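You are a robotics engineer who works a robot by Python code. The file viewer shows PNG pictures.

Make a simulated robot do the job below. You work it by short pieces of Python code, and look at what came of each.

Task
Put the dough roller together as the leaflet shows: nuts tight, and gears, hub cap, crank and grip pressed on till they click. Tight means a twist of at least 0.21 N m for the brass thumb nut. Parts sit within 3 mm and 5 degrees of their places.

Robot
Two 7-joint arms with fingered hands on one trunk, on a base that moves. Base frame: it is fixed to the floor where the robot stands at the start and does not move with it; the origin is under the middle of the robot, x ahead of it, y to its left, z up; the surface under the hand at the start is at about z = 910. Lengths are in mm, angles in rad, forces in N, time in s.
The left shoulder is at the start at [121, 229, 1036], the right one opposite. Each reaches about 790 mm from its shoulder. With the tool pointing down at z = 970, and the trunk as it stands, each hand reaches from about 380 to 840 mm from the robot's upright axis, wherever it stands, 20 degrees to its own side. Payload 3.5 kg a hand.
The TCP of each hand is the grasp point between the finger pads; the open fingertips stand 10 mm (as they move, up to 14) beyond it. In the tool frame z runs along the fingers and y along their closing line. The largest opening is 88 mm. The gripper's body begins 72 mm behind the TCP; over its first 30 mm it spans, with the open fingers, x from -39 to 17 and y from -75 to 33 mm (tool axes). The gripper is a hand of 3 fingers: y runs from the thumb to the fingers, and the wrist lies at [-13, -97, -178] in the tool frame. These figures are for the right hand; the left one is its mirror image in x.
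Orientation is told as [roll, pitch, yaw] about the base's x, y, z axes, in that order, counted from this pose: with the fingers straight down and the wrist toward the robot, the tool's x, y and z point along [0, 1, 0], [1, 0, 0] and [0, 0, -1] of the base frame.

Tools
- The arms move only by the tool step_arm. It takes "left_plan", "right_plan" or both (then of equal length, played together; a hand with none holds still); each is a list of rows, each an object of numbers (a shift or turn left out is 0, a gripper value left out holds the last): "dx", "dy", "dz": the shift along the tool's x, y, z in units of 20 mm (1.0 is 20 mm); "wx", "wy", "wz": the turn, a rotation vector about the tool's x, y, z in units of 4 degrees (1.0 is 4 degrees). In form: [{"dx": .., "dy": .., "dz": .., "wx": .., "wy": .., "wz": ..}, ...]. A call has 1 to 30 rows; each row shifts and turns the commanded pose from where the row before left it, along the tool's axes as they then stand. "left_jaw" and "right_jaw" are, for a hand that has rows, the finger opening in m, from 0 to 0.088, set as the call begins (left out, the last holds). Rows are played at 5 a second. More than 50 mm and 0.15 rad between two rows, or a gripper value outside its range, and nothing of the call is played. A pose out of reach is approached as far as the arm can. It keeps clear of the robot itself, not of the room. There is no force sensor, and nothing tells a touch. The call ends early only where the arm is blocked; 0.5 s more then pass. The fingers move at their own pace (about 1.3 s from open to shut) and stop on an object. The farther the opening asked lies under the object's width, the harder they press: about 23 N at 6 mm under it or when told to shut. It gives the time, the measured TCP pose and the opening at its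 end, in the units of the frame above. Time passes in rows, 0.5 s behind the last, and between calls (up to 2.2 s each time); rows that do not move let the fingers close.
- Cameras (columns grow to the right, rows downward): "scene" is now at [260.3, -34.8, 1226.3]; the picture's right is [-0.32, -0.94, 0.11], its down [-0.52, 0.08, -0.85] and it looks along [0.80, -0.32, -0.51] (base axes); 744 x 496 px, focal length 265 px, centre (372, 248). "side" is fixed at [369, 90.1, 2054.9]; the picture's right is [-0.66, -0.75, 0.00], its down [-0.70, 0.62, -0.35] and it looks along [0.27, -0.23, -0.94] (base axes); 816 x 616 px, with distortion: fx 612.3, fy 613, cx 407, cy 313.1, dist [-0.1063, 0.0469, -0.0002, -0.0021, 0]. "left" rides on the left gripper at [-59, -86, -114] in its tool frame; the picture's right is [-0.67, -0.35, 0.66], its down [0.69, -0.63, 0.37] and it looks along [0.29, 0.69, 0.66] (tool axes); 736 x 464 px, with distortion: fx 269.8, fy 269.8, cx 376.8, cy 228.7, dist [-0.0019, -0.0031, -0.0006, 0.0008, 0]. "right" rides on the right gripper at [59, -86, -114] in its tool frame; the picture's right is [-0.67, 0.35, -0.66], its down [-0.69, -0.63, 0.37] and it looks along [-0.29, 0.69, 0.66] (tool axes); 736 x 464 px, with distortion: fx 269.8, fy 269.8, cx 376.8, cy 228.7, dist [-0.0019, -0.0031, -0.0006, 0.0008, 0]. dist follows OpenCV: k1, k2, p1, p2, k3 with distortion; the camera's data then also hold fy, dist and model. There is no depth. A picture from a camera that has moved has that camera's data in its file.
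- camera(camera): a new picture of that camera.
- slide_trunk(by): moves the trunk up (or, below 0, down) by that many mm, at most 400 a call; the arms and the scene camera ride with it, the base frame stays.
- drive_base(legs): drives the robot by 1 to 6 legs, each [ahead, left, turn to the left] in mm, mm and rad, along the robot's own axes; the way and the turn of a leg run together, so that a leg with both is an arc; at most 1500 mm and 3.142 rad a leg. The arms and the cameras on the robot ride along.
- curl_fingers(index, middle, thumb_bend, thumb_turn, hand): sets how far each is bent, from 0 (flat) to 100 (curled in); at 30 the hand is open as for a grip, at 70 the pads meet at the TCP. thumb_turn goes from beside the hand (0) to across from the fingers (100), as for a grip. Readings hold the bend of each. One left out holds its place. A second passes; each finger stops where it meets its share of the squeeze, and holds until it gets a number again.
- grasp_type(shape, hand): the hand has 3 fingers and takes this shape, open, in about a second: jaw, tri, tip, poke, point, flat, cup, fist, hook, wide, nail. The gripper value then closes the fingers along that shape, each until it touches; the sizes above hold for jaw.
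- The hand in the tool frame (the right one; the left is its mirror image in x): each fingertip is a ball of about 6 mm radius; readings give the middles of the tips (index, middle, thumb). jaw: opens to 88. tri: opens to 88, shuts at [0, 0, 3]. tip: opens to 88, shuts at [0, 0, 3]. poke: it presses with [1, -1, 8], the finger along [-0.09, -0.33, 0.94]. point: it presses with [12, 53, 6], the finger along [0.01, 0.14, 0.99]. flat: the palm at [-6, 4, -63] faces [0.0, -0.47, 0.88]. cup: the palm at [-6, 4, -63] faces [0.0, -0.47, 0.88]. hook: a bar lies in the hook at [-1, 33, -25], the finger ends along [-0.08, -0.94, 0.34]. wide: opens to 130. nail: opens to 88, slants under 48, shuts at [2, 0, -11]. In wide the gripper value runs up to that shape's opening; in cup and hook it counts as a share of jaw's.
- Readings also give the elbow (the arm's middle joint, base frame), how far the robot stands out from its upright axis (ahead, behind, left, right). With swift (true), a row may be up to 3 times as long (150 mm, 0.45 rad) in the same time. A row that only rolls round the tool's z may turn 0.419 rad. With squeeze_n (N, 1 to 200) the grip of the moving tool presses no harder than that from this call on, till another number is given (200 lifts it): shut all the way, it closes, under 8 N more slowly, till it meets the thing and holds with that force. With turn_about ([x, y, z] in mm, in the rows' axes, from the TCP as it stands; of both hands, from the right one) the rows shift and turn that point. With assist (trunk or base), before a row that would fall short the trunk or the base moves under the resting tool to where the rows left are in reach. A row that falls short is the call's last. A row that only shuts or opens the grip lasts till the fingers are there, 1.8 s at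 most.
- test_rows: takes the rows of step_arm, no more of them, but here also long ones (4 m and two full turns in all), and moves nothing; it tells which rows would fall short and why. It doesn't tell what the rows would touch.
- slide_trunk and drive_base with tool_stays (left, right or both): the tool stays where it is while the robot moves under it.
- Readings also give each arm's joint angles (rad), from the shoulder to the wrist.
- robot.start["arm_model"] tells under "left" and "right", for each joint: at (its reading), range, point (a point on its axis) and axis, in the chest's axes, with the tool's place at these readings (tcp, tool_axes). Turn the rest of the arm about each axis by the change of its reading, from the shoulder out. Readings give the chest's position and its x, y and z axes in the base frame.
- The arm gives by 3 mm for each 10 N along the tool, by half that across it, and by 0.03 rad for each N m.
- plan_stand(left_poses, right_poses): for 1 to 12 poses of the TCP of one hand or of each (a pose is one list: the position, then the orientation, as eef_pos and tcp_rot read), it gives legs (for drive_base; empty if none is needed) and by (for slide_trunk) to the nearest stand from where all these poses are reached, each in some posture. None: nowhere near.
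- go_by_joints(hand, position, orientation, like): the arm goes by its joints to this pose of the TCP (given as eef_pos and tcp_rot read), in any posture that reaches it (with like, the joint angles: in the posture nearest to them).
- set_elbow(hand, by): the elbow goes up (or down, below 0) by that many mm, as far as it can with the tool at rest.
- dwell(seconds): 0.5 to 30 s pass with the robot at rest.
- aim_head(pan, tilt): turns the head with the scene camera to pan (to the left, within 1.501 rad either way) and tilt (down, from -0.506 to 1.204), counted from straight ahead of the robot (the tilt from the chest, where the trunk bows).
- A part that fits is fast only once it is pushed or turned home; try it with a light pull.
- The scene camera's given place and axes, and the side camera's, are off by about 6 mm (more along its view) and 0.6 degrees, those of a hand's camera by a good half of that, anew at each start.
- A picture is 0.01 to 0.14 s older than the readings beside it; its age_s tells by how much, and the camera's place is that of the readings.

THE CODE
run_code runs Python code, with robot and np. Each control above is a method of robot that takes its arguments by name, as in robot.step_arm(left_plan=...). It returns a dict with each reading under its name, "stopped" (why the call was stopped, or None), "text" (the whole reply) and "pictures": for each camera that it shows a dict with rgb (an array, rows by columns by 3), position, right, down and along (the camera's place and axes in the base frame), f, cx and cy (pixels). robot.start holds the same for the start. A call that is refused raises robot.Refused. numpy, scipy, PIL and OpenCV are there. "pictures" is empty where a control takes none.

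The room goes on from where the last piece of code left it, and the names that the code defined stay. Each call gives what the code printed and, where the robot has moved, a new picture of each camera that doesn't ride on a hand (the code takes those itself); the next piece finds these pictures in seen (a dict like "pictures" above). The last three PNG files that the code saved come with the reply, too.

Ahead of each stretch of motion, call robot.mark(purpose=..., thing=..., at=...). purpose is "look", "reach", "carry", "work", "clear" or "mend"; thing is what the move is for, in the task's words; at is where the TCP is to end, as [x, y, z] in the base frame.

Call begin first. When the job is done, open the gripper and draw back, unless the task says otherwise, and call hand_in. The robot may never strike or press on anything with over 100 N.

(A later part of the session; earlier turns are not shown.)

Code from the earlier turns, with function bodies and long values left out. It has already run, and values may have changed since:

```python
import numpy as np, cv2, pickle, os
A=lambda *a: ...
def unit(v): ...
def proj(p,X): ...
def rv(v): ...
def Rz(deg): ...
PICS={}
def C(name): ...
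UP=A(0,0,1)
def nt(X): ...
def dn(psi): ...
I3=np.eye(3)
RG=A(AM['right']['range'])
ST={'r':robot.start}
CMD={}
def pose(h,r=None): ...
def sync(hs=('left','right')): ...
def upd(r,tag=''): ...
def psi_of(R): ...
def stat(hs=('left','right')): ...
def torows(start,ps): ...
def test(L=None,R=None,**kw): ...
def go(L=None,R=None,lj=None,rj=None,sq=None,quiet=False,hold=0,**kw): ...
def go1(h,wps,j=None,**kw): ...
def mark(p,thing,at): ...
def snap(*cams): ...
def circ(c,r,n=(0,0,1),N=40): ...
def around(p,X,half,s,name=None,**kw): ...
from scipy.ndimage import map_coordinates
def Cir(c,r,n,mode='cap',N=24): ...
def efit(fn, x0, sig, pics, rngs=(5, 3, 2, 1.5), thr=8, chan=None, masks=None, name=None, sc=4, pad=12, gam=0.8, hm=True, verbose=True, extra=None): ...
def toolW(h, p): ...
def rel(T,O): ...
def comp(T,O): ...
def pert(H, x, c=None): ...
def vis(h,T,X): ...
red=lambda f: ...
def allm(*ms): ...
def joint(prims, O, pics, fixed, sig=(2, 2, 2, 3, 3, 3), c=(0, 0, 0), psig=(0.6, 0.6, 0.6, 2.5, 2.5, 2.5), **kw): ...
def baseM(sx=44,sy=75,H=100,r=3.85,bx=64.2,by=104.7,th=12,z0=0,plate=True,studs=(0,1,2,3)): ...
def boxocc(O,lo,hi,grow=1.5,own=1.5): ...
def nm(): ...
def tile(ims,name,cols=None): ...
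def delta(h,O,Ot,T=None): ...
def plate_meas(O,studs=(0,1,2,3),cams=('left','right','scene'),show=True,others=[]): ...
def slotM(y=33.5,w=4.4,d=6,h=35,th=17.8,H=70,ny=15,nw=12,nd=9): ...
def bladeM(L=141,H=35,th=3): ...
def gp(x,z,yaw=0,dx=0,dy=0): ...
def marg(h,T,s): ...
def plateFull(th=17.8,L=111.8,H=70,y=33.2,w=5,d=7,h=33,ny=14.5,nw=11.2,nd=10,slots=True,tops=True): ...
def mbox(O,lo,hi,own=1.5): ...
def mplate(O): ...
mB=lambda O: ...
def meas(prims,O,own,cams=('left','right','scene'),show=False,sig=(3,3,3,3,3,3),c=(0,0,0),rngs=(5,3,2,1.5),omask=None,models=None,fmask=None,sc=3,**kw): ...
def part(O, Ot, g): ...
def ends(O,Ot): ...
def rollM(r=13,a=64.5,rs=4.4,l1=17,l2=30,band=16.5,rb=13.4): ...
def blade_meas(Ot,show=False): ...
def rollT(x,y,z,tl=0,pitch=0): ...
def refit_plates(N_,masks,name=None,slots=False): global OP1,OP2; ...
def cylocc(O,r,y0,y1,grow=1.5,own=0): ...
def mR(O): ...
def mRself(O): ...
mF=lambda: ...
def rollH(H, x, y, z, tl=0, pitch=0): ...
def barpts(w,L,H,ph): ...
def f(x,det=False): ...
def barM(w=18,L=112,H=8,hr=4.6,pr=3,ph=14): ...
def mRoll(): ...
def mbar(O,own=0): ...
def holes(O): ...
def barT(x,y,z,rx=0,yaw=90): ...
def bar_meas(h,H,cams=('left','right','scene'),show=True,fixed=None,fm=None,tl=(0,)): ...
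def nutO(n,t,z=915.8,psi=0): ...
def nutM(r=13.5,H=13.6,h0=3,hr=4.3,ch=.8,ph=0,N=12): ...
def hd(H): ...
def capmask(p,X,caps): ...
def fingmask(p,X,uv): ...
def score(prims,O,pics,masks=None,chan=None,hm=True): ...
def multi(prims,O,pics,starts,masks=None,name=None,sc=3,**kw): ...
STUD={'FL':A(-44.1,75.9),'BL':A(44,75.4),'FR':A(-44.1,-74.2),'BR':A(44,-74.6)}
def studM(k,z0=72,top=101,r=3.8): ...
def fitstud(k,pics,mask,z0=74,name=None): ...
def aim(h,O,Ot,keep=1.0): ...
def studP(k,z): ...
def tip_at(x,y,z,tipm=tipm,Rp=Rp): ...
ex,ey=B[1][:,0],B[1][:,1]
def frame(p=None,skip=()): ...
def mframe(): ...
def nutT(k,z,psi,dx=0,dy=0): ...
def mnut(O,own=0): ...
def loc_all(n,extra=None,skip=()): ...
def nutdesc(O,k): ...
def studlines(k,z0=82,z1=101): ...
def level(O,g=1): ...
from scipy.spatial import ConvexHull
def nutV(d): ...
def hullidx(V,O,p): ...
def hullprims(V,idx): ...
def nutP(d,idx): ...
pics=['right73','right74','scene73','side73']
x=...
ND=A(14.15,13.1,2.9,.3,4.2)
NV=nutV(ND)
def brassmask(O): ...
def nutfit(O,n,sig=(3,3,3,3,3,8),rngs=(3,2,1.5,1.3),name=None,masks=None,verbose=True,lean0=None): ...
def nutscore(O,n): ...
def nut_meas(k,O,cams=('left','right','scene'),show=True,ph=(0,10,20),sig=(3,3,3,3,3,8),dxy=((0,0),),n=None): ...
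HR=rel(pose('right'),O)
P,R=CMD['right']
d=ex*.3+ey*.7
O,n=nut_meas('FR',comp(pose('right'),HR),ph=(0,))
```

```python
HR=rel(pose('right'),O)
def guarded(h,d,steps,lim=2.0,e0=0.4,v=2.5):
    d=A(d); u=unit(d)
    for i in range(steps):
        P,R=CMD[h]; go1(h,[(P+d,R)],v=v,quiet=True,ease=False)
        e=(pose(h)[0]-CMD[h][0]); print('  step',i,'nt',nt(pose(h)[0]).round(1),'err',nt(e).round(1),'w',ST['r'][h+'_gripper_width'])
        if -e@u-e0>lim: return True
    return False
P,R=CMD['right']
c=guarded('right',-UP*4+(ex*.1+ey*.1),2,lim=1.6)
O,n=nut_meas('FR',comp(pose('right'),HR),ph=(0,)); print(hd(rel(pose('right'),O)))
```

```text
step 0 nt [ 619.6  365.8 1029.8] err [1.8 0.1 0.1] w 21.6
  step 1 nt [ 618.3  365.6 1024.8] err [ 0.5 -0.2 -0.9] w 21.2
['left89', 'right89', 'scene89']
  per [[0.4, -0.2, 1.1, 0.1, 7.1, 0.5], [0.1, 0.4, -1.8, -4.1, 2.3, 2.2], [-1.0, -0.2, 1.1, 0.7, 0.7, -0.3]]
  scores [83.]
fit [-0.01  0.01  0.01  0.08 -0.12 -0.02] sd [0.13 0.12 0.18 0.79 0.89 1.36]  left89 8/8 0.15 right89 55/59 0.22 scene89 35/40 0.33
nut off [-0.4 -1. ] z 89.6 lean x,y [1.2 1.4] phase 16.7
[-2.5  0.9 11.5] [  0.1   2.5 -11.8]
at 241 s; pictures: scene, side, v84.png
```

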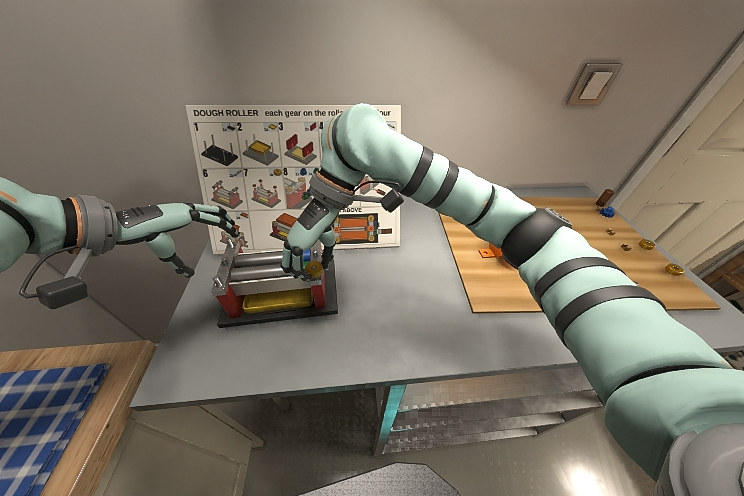

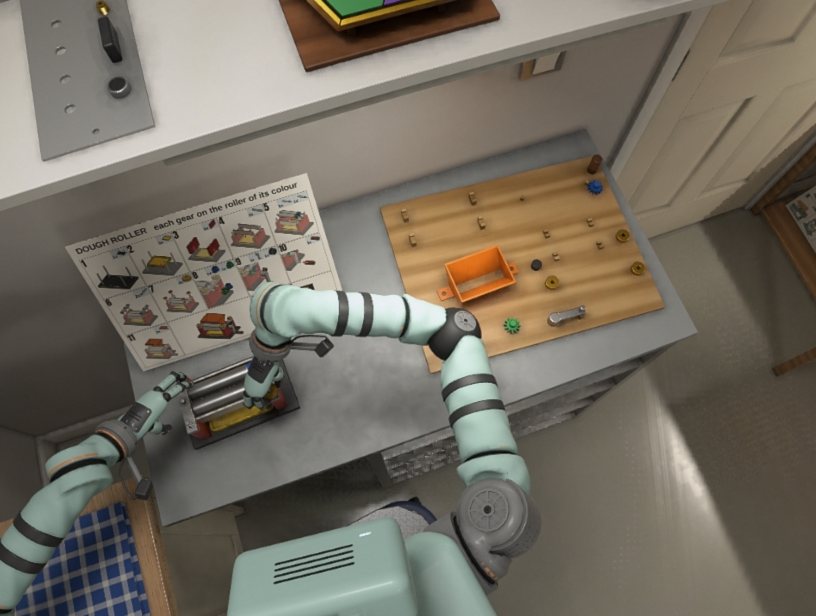

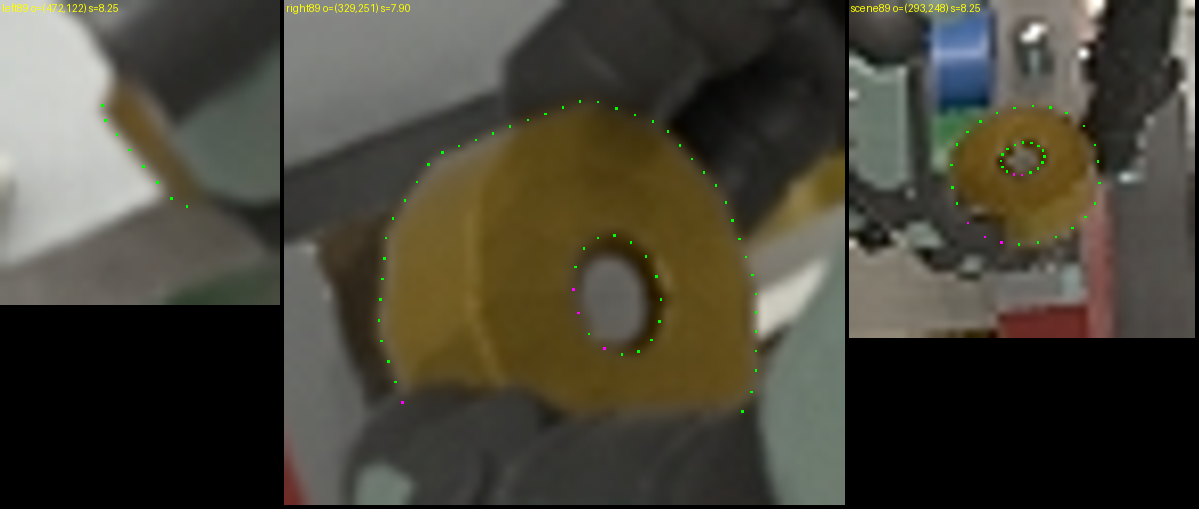

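```python
c=guarded('right',-UP*2.5,3,lim=1.2)
O,n=nut_meas('FR',comp(pose('right'),HR),ph=(0,)); print(hd(rel(pose('right'),O)))
```

```text
step 0 nt [ 618.6  364.7 1023.4] err [ 0.8 -1.1  0.2] w 21.2
  step 1 nt [ 617.8  366.2 1022.3] err [-0.   0.4  1.6] w 21.3
  step 2 nt [ 619.2  365.6 1021.6] err [ 1.4 -0.2  3.4] w 21.5
['left90', 'right90', 'scene90']
  per [[0.5, -0.4, 1.3, 1.0, 7.1, 0.6], [-1.7, -0.7, -0.3, 1.5, 4.4, -0.0], [-1.0, -0.3, 1.2, 0.8, 0.6, -0.3]]
  scores [69.]
fit [-0.04  0.02  0.03  0.2  -0.94 -1.89] sd [0.15 0.16 0.23 0.88 0.98 1.54]  left90 6/7 0.40 right90 53/59 0.26 scene90 29/40 0.40
nut off [ 0.17 -0.74] z 88.3 lean x,y [ 1.4 -2. ] phase 15.7
[-2.4  1.2  9.7] [ -2.6   0.6 -10.7]
at 243 s; pictures: scene, side, v85.png
```

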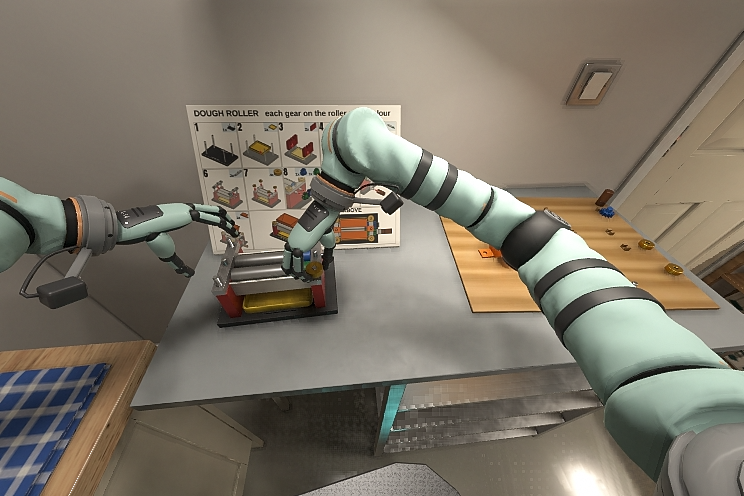

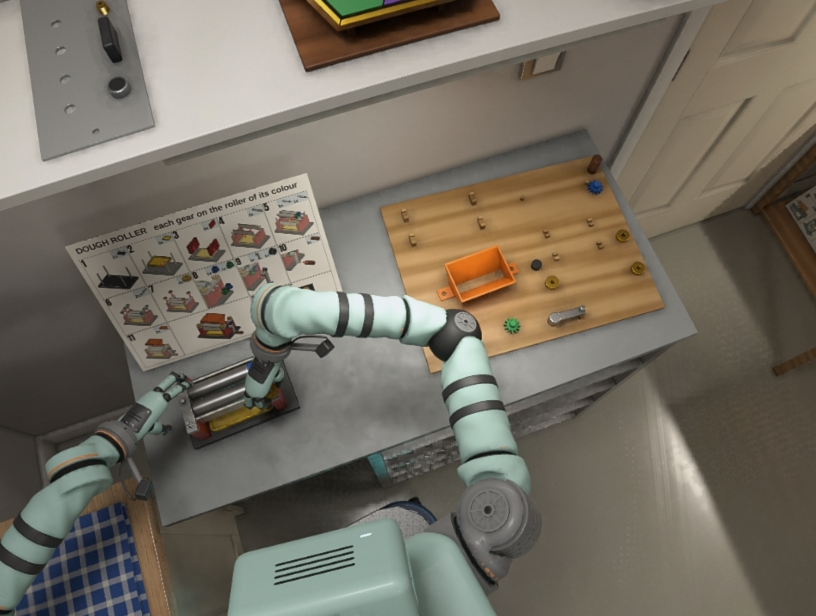

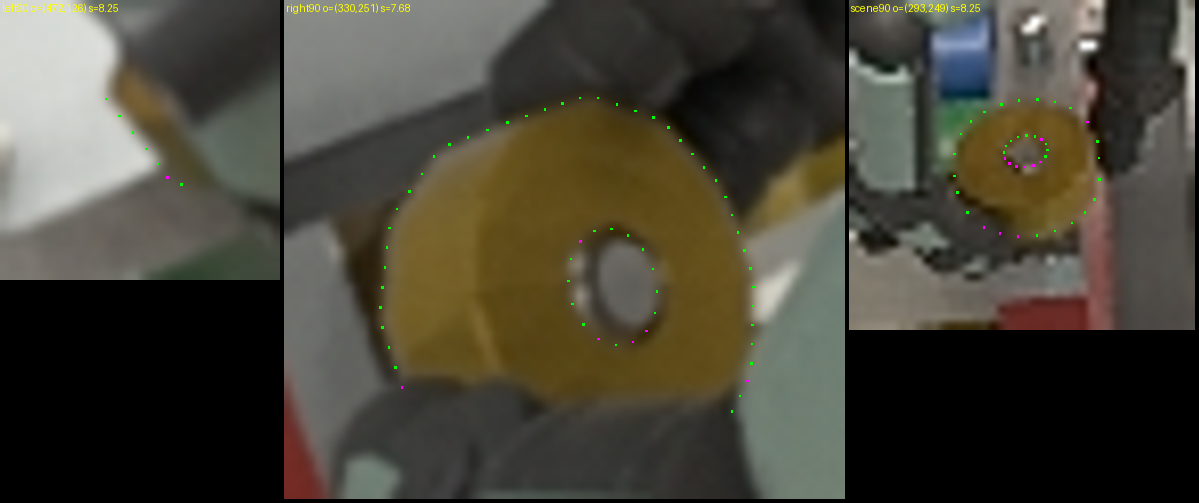

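```python
def arc(T,c,deg,dz=0,dz0=0,step=6):
    N=max(2,int(abs(deg)/step+.5)); out=[]
    for i in range(1,N+1):
        u=i/N; Rr=Rz(deg*u); out.append((c+Rr@(T[0]-c)+UP*(dz*u+dz0*min(1,u*5)),Rr@T[1]))
    return out
cin=A(-2.9,1.1,5)
P,R=CMD['right']; c=P+R@cin
W=arc((P,R),c,-145,dz=-1,dz0=1.5)
t=test(R=W,w=.14,blend=0)
if t.startswith('every'):
    mark('work','brass thumb nut',W[-1][0])
    go(R=W,w=.14,blend=0)
    O1=(O[0],Rz(-145)@O[1])
    O,n=nut_meas('FR',O1); print(hd(rel(pose('right'),O)))
```

```text
test 21 rows: every row is in reach
right fingertips at the last pose, as now bent (base frame): [[728.0, 113.0, 1016.0], [719.0, 102.0, 1016.0], [700.0, 131.0, 1017.0]]
r t247 nt [ 620.9  371.  1020.5] psi -20.0 z [-0.01 -0.01 -1.  ] err [ 1.3 -0.5  1.8] rot [ 0.09 -0.02  0.03] w 22.1 q [ 2.   0.6 -1.5  1.9  2.1 -2.1  3. ] el [ 573.  116. 1267.]
['left91', 'right91', 'scene91']
  per [[0.3, -0.3, 1.3, 0.8, 7.2, 0.4], [0.1, 0.2, -0.6, 3.8, 0.9, 1.5], [-0.9, -0.3, 1.3, 0.8, 1.4, -0.2]]
  scores [76. 74. 78.]
fit [ 0.01  0.02 -0.02  0.07  0.53 -1.71] sd [0.14 0.2  0.2  0.66 0.99 2.26]  left91 36/47 0.31 right91 33/44 0.35 scene91 34/35 0.39
nut off [-0.77 -0.31] z 87.6 lean x,y [2.2 1.1] phase 3.7
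[-2.8 -0.3  9.3] [  1.7  -0.9 -23.7]
at 247 s; pictures: scene, side, v86.png
```

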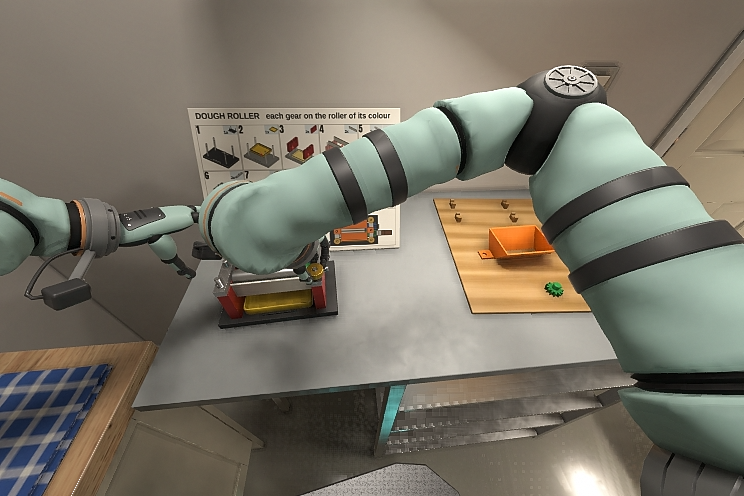

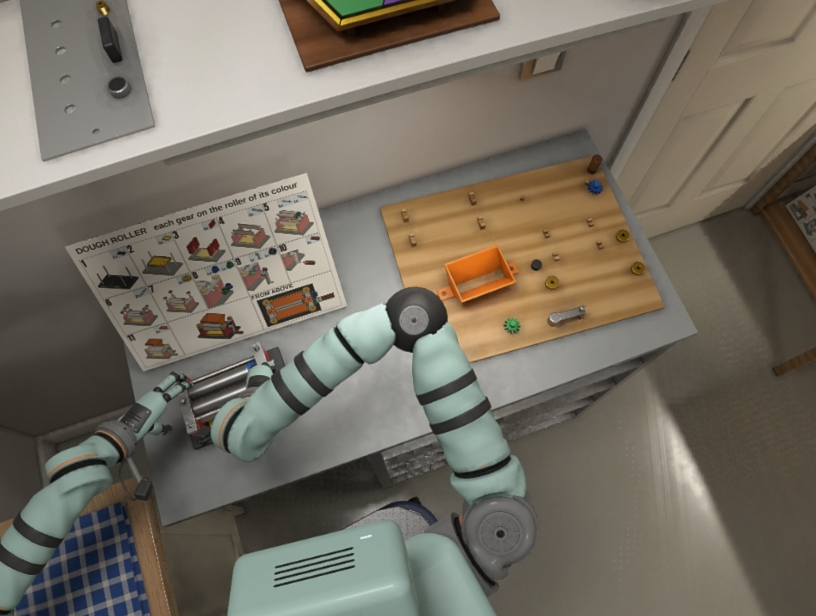

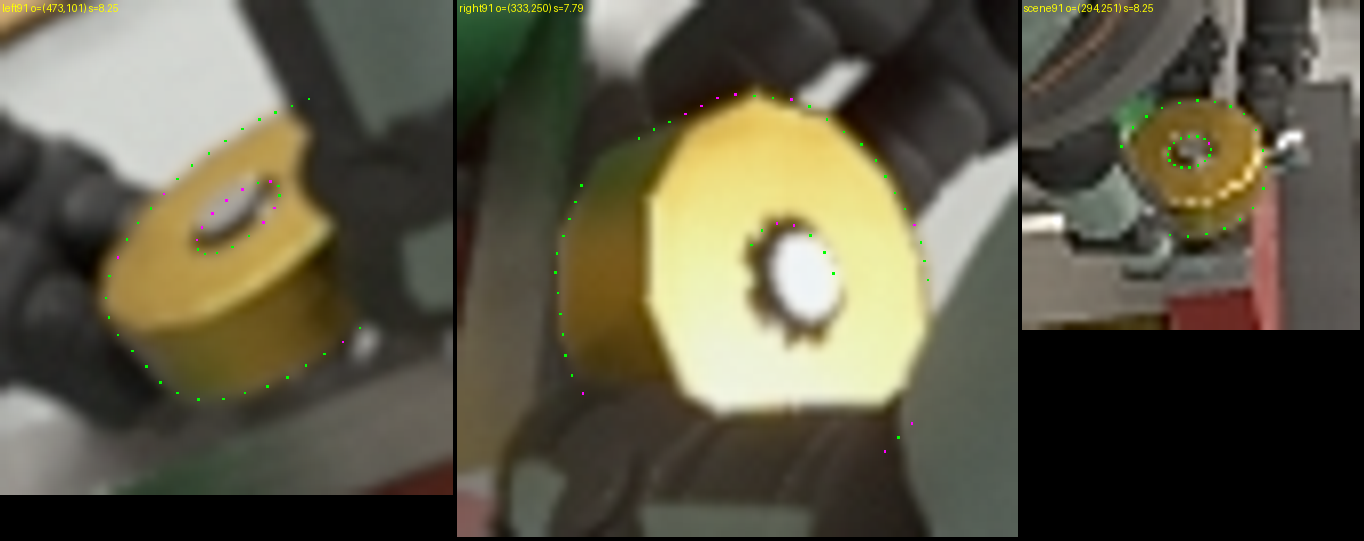

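```python
X=studP('FR',88)
L_=[circ(studP('FR',82),4),circ(studP('FR',82),8)]
tile([around(C(n[0]),X,(30,28),13,grid=0,gam=.6),around(C(n[0]),X,(30,28),13,grid=0,gam=.6,lines=L_),around(C('right90'),X,(45,40),8,grid=0,gam=.7),around(C('right91'),X,(45,40),8,grid=0,gam=.7)],nm(),2)
```

```text
left91 origin (478, 109) s 13
left91 origin (478, 109) s 13
right90 origin (314, 250) s 8
right91 origin (316, 249) s 8
at 247 s; pictures: v87.png
```

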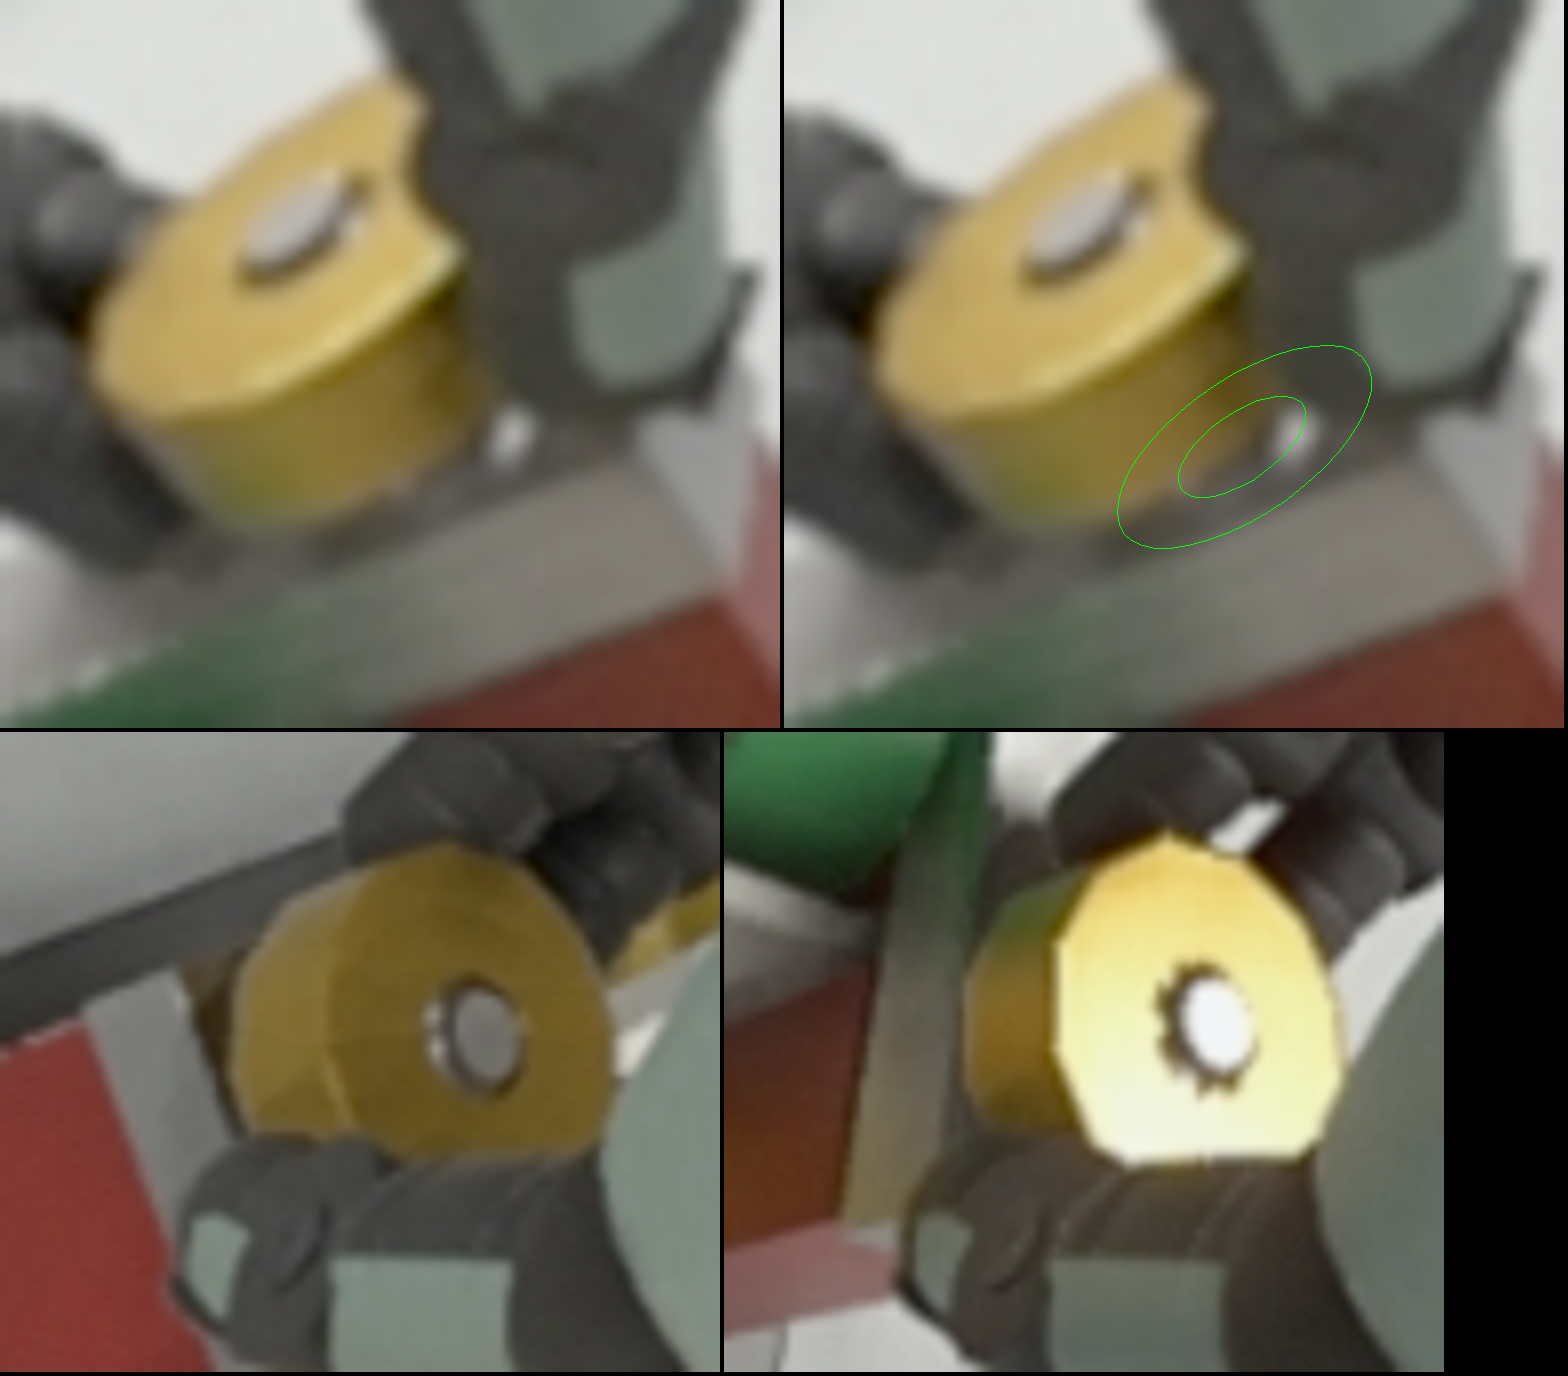

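```python
def rollrows(deg,wmax):
    n=1
    prof=lambda n:np.minimum(1,np.minimum(np.arange(n)+1,n-np.arange(n))/2.)
    while prof(n).sum()*np.degrees(wmax)<abs(deg): n+=1
    p=prof(n); return list(p/p.sum()*deg)
def roll(h,deg,cin,wmax=.3,j=None,sq=None,lead=0,tail=0,first=None,dz=0):
    # deg>0: clockwise seen from above; first: pose taken in the lead rows
    rows=[]; P,R=CMD[h]; ca=A(cin[0],cin[1],0)
    if first is not None:
        P1,R1=first; rows+=torows((P+R@ca,R),[(P1+R1@ca,R1)]); P,R=P1,R1
    rows+=[dict(dx=0.)]*lead
    for a in rollrows(deg,wmax):
        rows.append(dict(wz=float(a/4))); c=P+R@ca; R=R@rv([0,0,np.radians(a)]); P=c-R@ca
    rows+=[dict(dx=0.)]*tail
    a={h+'_plan':rows,'turn_about':[float(v) for v in ca]}
    if j is not None: a[h+'_jaw']=j/1000
    if sq is not None: a['squeeze_n']=sq
    r=upd(robot.step_arm(**a),'roll'); CMD[h]=(P,R)
    if r.get('stopped'): print(r['text'][:700]); stat(h); sync([h]); raise RuntimeError('stopped')
    stat(h); return r
P,R=CMD['right']
cin=A(-2.8,.5,0)
R1=dn(psi_of(R)); P1=(P+R@cin)-R1@cin+UP*2.0
roll('right',-150,cin,.38,j=38,lead=1,first=(P1,R1))
print(ST['r']['right_fingertips'])
O,n=nut_meas('FR',O); print(hd(rel(pose('right'),O)))
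```

```text
r t250 nt [ 617.6  367.5 1020.8] psi 130.1 z [-0.01  0.   -1.  ] err [0.3 0.9 0.1] rot [0.23 0.35 0.15] w 37.9 q [ 1.4  0.6 -0.8  1.6  2.5 -1.9 -0.3] el [ 584.   55. 1098.]
[[4.9, 24.6, 3.1], [-9.0, 24.6, 3.3], [0.0, -25.7, 3.3]]
['left92', 'right92', 'scene92']
  per [[0.4, -0.2, 1.2, 0.4, 7.0, 1.0], [-0.7, 0.3, -1.0, -0.8, 1.5, 0.8], [-0.7, -0.2, 1.0, 0.8, 0.9, -0.7]]
  scores [89. 86. 91.]
fit [-0.05 -0.02  0.07  0.7   0.9   1.87] sd [0.07 0.12 0.14 0.72 0.83 1.32]  left92 12/12 0.18 right92 66/77 0.27 scene92 34/40 0.35
nut off [-0.25 -0.91] z 87.3 lean x,y [ 0.6 -0.2] phase 26.0
[-2.2 -1.4  9.8] [  0.2   0.3 104.2]
at 249 s; pictures: scene, side, v88.png
```

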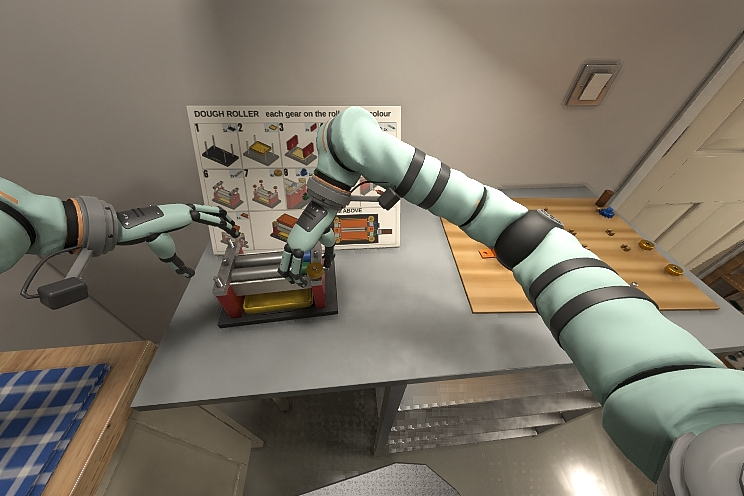

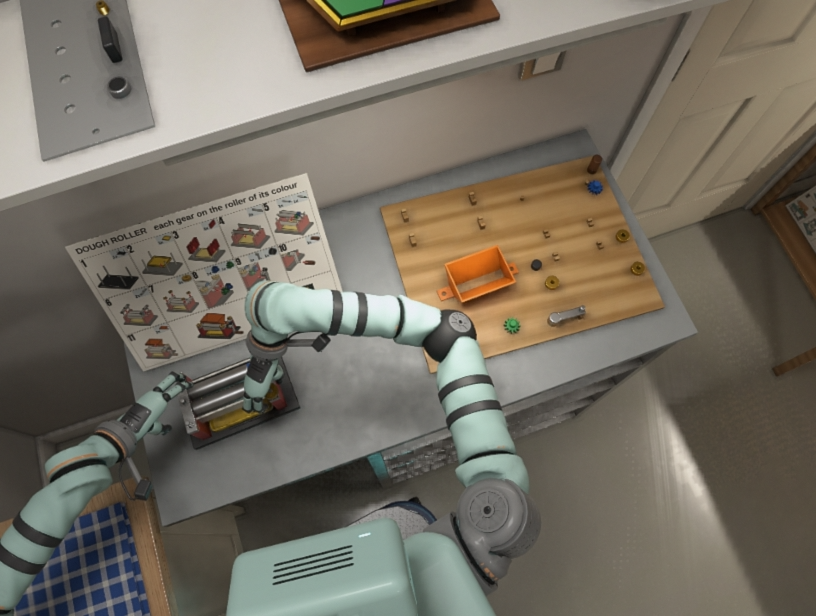

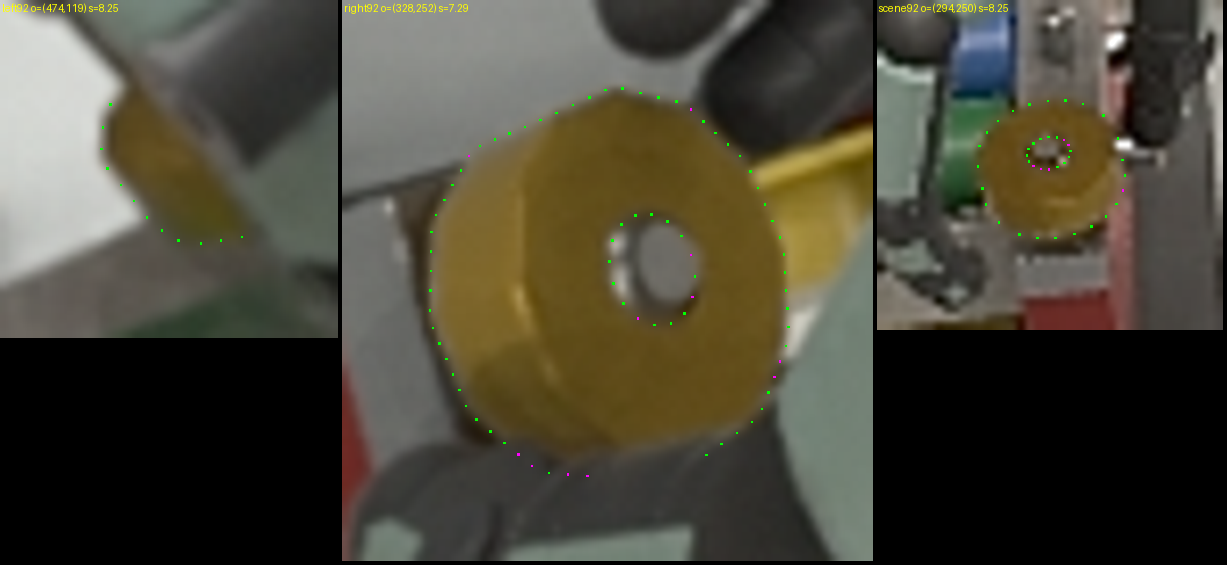

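```python
STUD['FR']=A(-44.45,-75.1)
H_=rel(pose('right'),O); cin=A(H_[0][0],H_[0][1],0)
roll('right',150,cin,.26,j=16,sq=10,lead=3)
n1=snap('right','left')
roll('right',-150,cin,.38,j=38,lead=2)
O,n=nut_meas('FR',O); print(hd(rel(pose('right'),O)))
```

```text
r t254 nt [ 623.4  369.4 1021.3] psi -20.4 z [ 0.   -0.01 -1.  ] err [1.4 0.9 0.6] rot [-0.31 -0.19 -0.37] w 18.9 q [ 2.   0.6 -1.5  1.9  2.1 -2.1  3. ] el [ 573.  115. 1265.]
['right93', 'left93']
r t257 nt [ 618.3  367.6 1020.7] psi 129.9 z [ 0. -0. -1.] err [ 1.  1. -0.] rot [-0.21 -0.02 -0.14] w 38.4 q [ 1.4  0.6 -0.8  1.6  2.5 -1.9 -0.3] el [ 585.   51. 1100.]
['left94', 'right94', 'scene94']
  per [[0.5, 0.8, 0.5, 2.7, 7.6, -1.7], [-0.2, 0.6, 0.1, -1.1, 0.3, 1.7], [-0.8, -0.3, 0.9, 1.1, 0.7, -0.2]]
  scores [91. 89. 86.]
fit [-0.   -0.01  0.01 -0.07  0.01  0.05] sd [0.08 0.12 0.15 0.73 0.86 1.44]  left94 11/11 0.23 right94 63/83 0.29 scene94 35/39 0.29
nut off [-0.09 -0.3 ] z 86.9 lean x,y [0.4 0.4] phase 25.3
[-1.5 -0.9 10.1] [  0.4   0.4 104.6]
at 257 s; pictures: scene, side, v89.png
```

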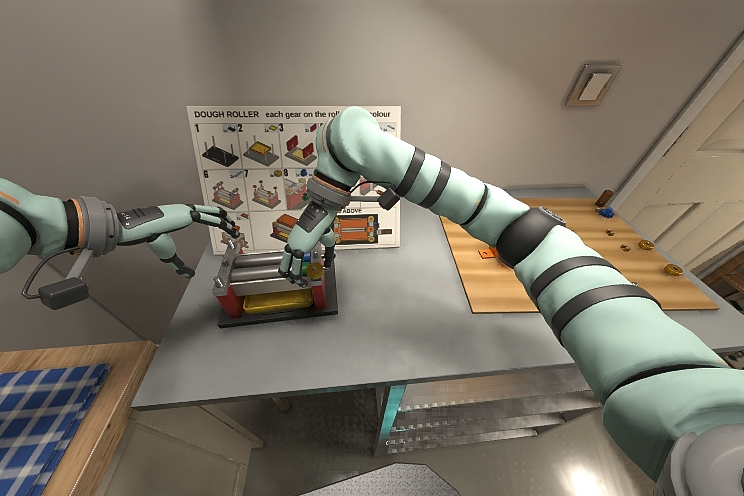

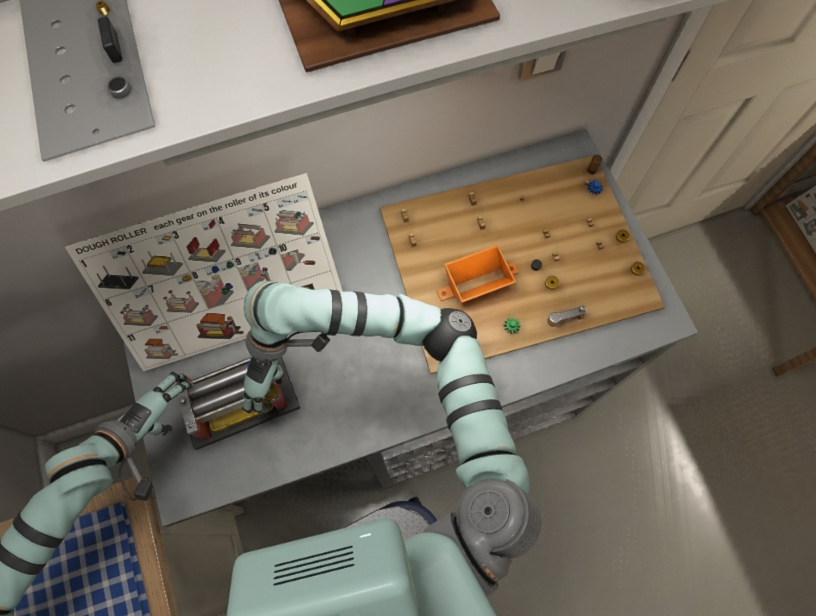

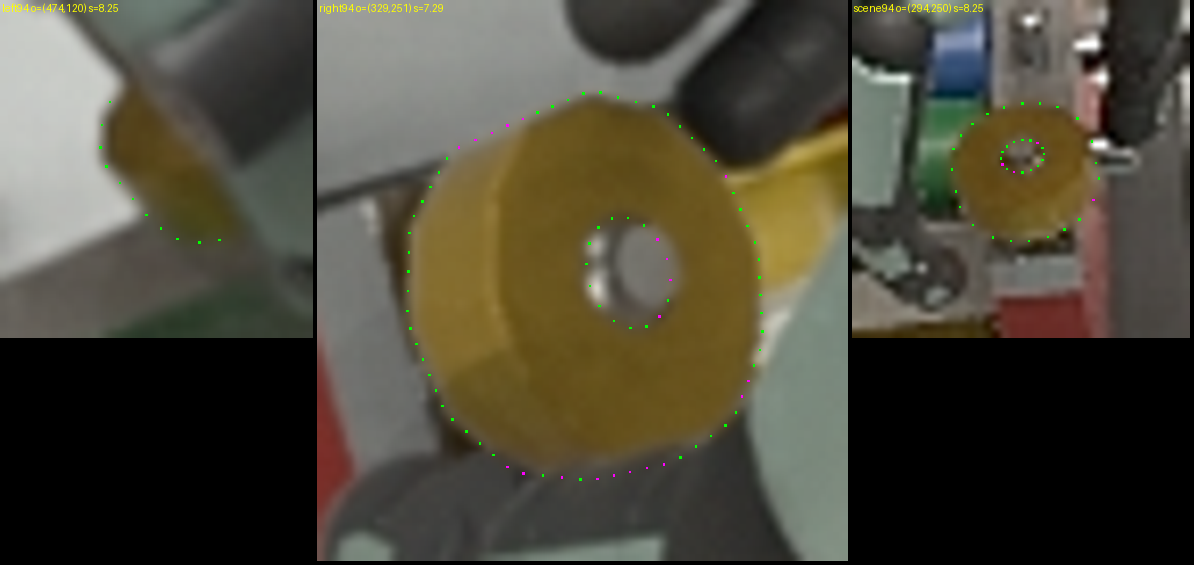

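```python
X=studP('FR',88)
print(PICS['right93']['st']['right_fingertips'],PICS['right91']['st']['right_fingertips'])
tile([around(C('left91'),X,(30,28),12,grid=0,gam=.6),around(C('left93'),X,(30,28),12,grid=0,gam=.6),around(C('right91'),X,(55,50),6.5,grid=0,gam=.7),around(C('right93'),X,(55,50),6.5,grid=0,gam=.7)],nm(),2)
```

```text
[[5.7, 15.7, 2.9], [-9.9, 15.4, 3.3], [-0.7, -18.9, 3.0]] [[5.0, 16.5, 3.1], [-9.8, 18.1, 3.4], [0.6, -16.8, 1.5]]
left91 origin (479, 109) s 12
left93 origin (480, 108) s 12
right91 origin (307, 240) s 6.5
right93 origin (302, 242) s 6.5
at 257 s; pictures: v90.png
```

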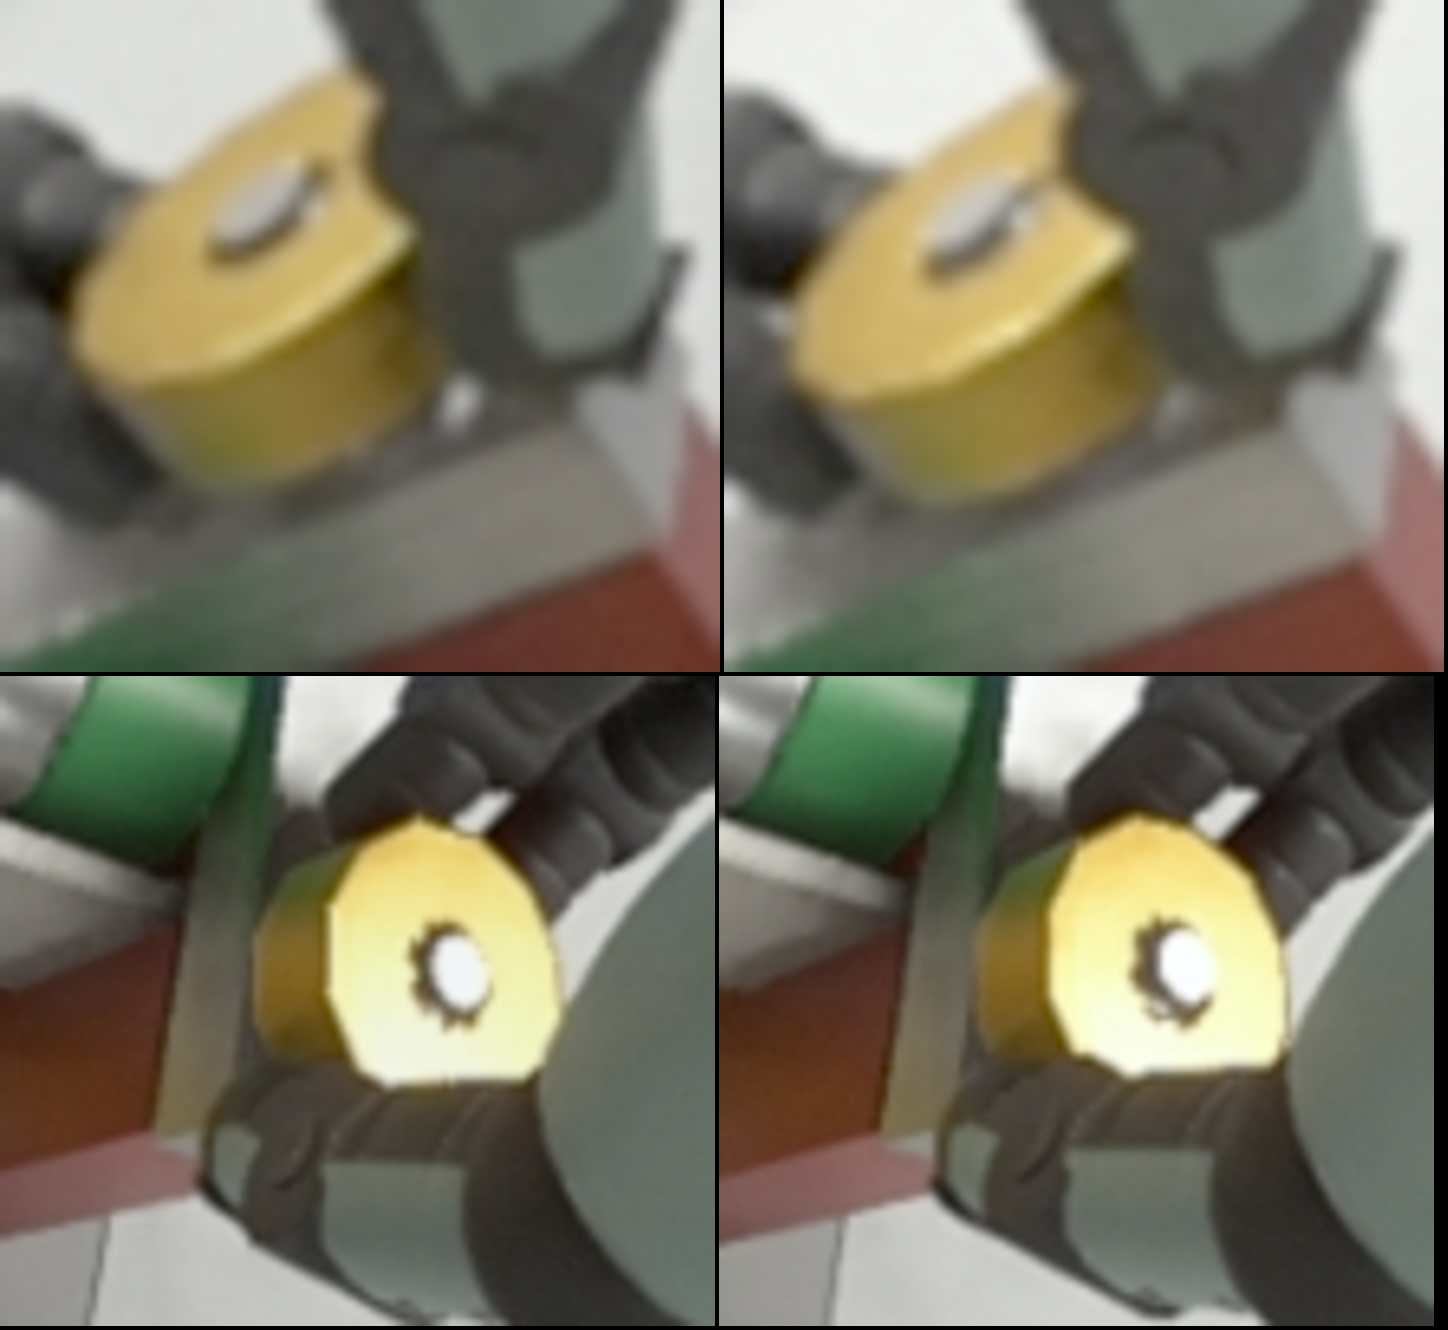

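```python
print(RG)
NLOG=[]
def stroke(h,k,O,deg=150,sq=10,back=True,wf=.3,show=False,j=16,cams=('left','right','scene')):
    H_=rel(pose(h),O); cin=A(H_[0][0],H_[0][1],0); cin=.5*cin+.5*CIN[h]; CIN[h]=cin
    roll(h,deg,cin,wf,j=j,sq=sq,lead=2)
    tips=ST['r'][h+'_fingertips']; ne=snap(h); print('  tips',tips)
    if back: roll(h,-deg,cin,.4,j=38,lead=1)
    O,n=nut_meas(k,O,show=show,cams=cams); print('  in hand',rel(pose(h),O)[0].round(1)); NLOG.append((k,O,n,ne)); return O
CIN={'right':A(-2,-1.1,0)}
for i in range(2): O=stroke('right','FR',O,show=i==1)
```

```text
[[-1.15  2.97]
 [-0.4   2.57]
 [-2.57  2.57]
 [ 0.03  2.51]
 [-2.86  2.86]
 [-2.86  2.86]
 [-3.    3.  ]]
r t260 nt [ 621.7  369.3 1019.8] psi -20.1 z [ 0.  0. -1.] err [ 0.9  1.1 -0.9] rot [ 0.01 -0.13 -0.14] w 23.2 q [ 2.   0.6 -1.5  2.   2.1 -2.1  3. ] el [ 576.  112. 1266.]
['right95']
  tips [[5.9, 16.8, 3.6], [-9.4, 17.1, 3.3], [-0.1, -17.2, 2.3]]
r t264 nt [ 618.6  366.5 1020.6] psi 130.0 z [-0.  0. -1.] err [ 1.3 -0.1 -0.1] rot [0.01 0.08 0.03] w 37.2 q [ 1.4  0.6 -0.8  1.6  2.5 -1.9 -0.3] el [ 585.   48. 1100.]
['left96', 'right96', 'scene96']
  per [[0.7, 0.9, 0.4, 2.4, 8.0, -1.5], [-0.8, 0.7, -0.8, -0.6, 1.4, 1.6], [-0.9, -0.2, 0.9, 0.9, 0.4, -0.2]]
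  scores [85. 82. 85.]
fit [ 0.02  0.01 -0.07 -0.7  -0.44 -0.85] sd [0.1  0.11 0.14 0.89 0.78 1.37]  left96 13/13 0.18 right96 55/72 0.30 scene96 37/39 0.36
nut off [ 0.09 -0.29] z 86.3 lean x,y [0.  0.6] phase 23.1
  in hand [-2.1 -0.  10.6]
r t267 nt [ 622.5  369.5 1021.1] psi -20.3 z [ 0.01 -0.01 -1.  ] err [2.2 0.5 0.4] rot [-0.31 -0.5  -0.31] w 21.7 q [ 2.   0.6 -1.5  2.   2.1 -2.1  3. ] el [ 573.  114. 1267.]
['right97']
  tips [[5.1, 14.9, 3.3], [-9.5, 16.1, 2.8], [1.5, -18.3, 2.1]]
r t270 nt [ 617.4  366.6 1021.1] psi 130.1 z [-0.  0. -1.] err [ 0.1 -0.   0.4] rot [0.06 0.2  0.09] w 37.7 q [ 1.4  0.6 -0.8  1.6  2.5 -1.9 -0.3] el [ 587.   50. 1099.]
['left98', 'right98', 'scene98']
  per [[0.7, 0.9, 0.5, 2.6, 8.0, -1.3], [-1.0, -0.3, -0.2, -1.0, 1.5, 0.5], [-0.9, -0.2, 1.0, 1.3, 0.6, -1.0]]
  scores [76. 76. 75.]
fit [ 0.14  0.01 -0.16 -1.24 -0.69 -3.99] sd [0.15 0.12 0.19 0.95 0.78 1.41]  left98 8/8 0.27 right98 58/74 0.32 scene98 34/38 0.33
nut off [ 0.12 -0.42] z 85.8 lean x,y [0.4 2.2] phase 23.2
  in hand [-2.9 -1.  11.6]
at 270 s; pictures: scene, side, v91.png
```

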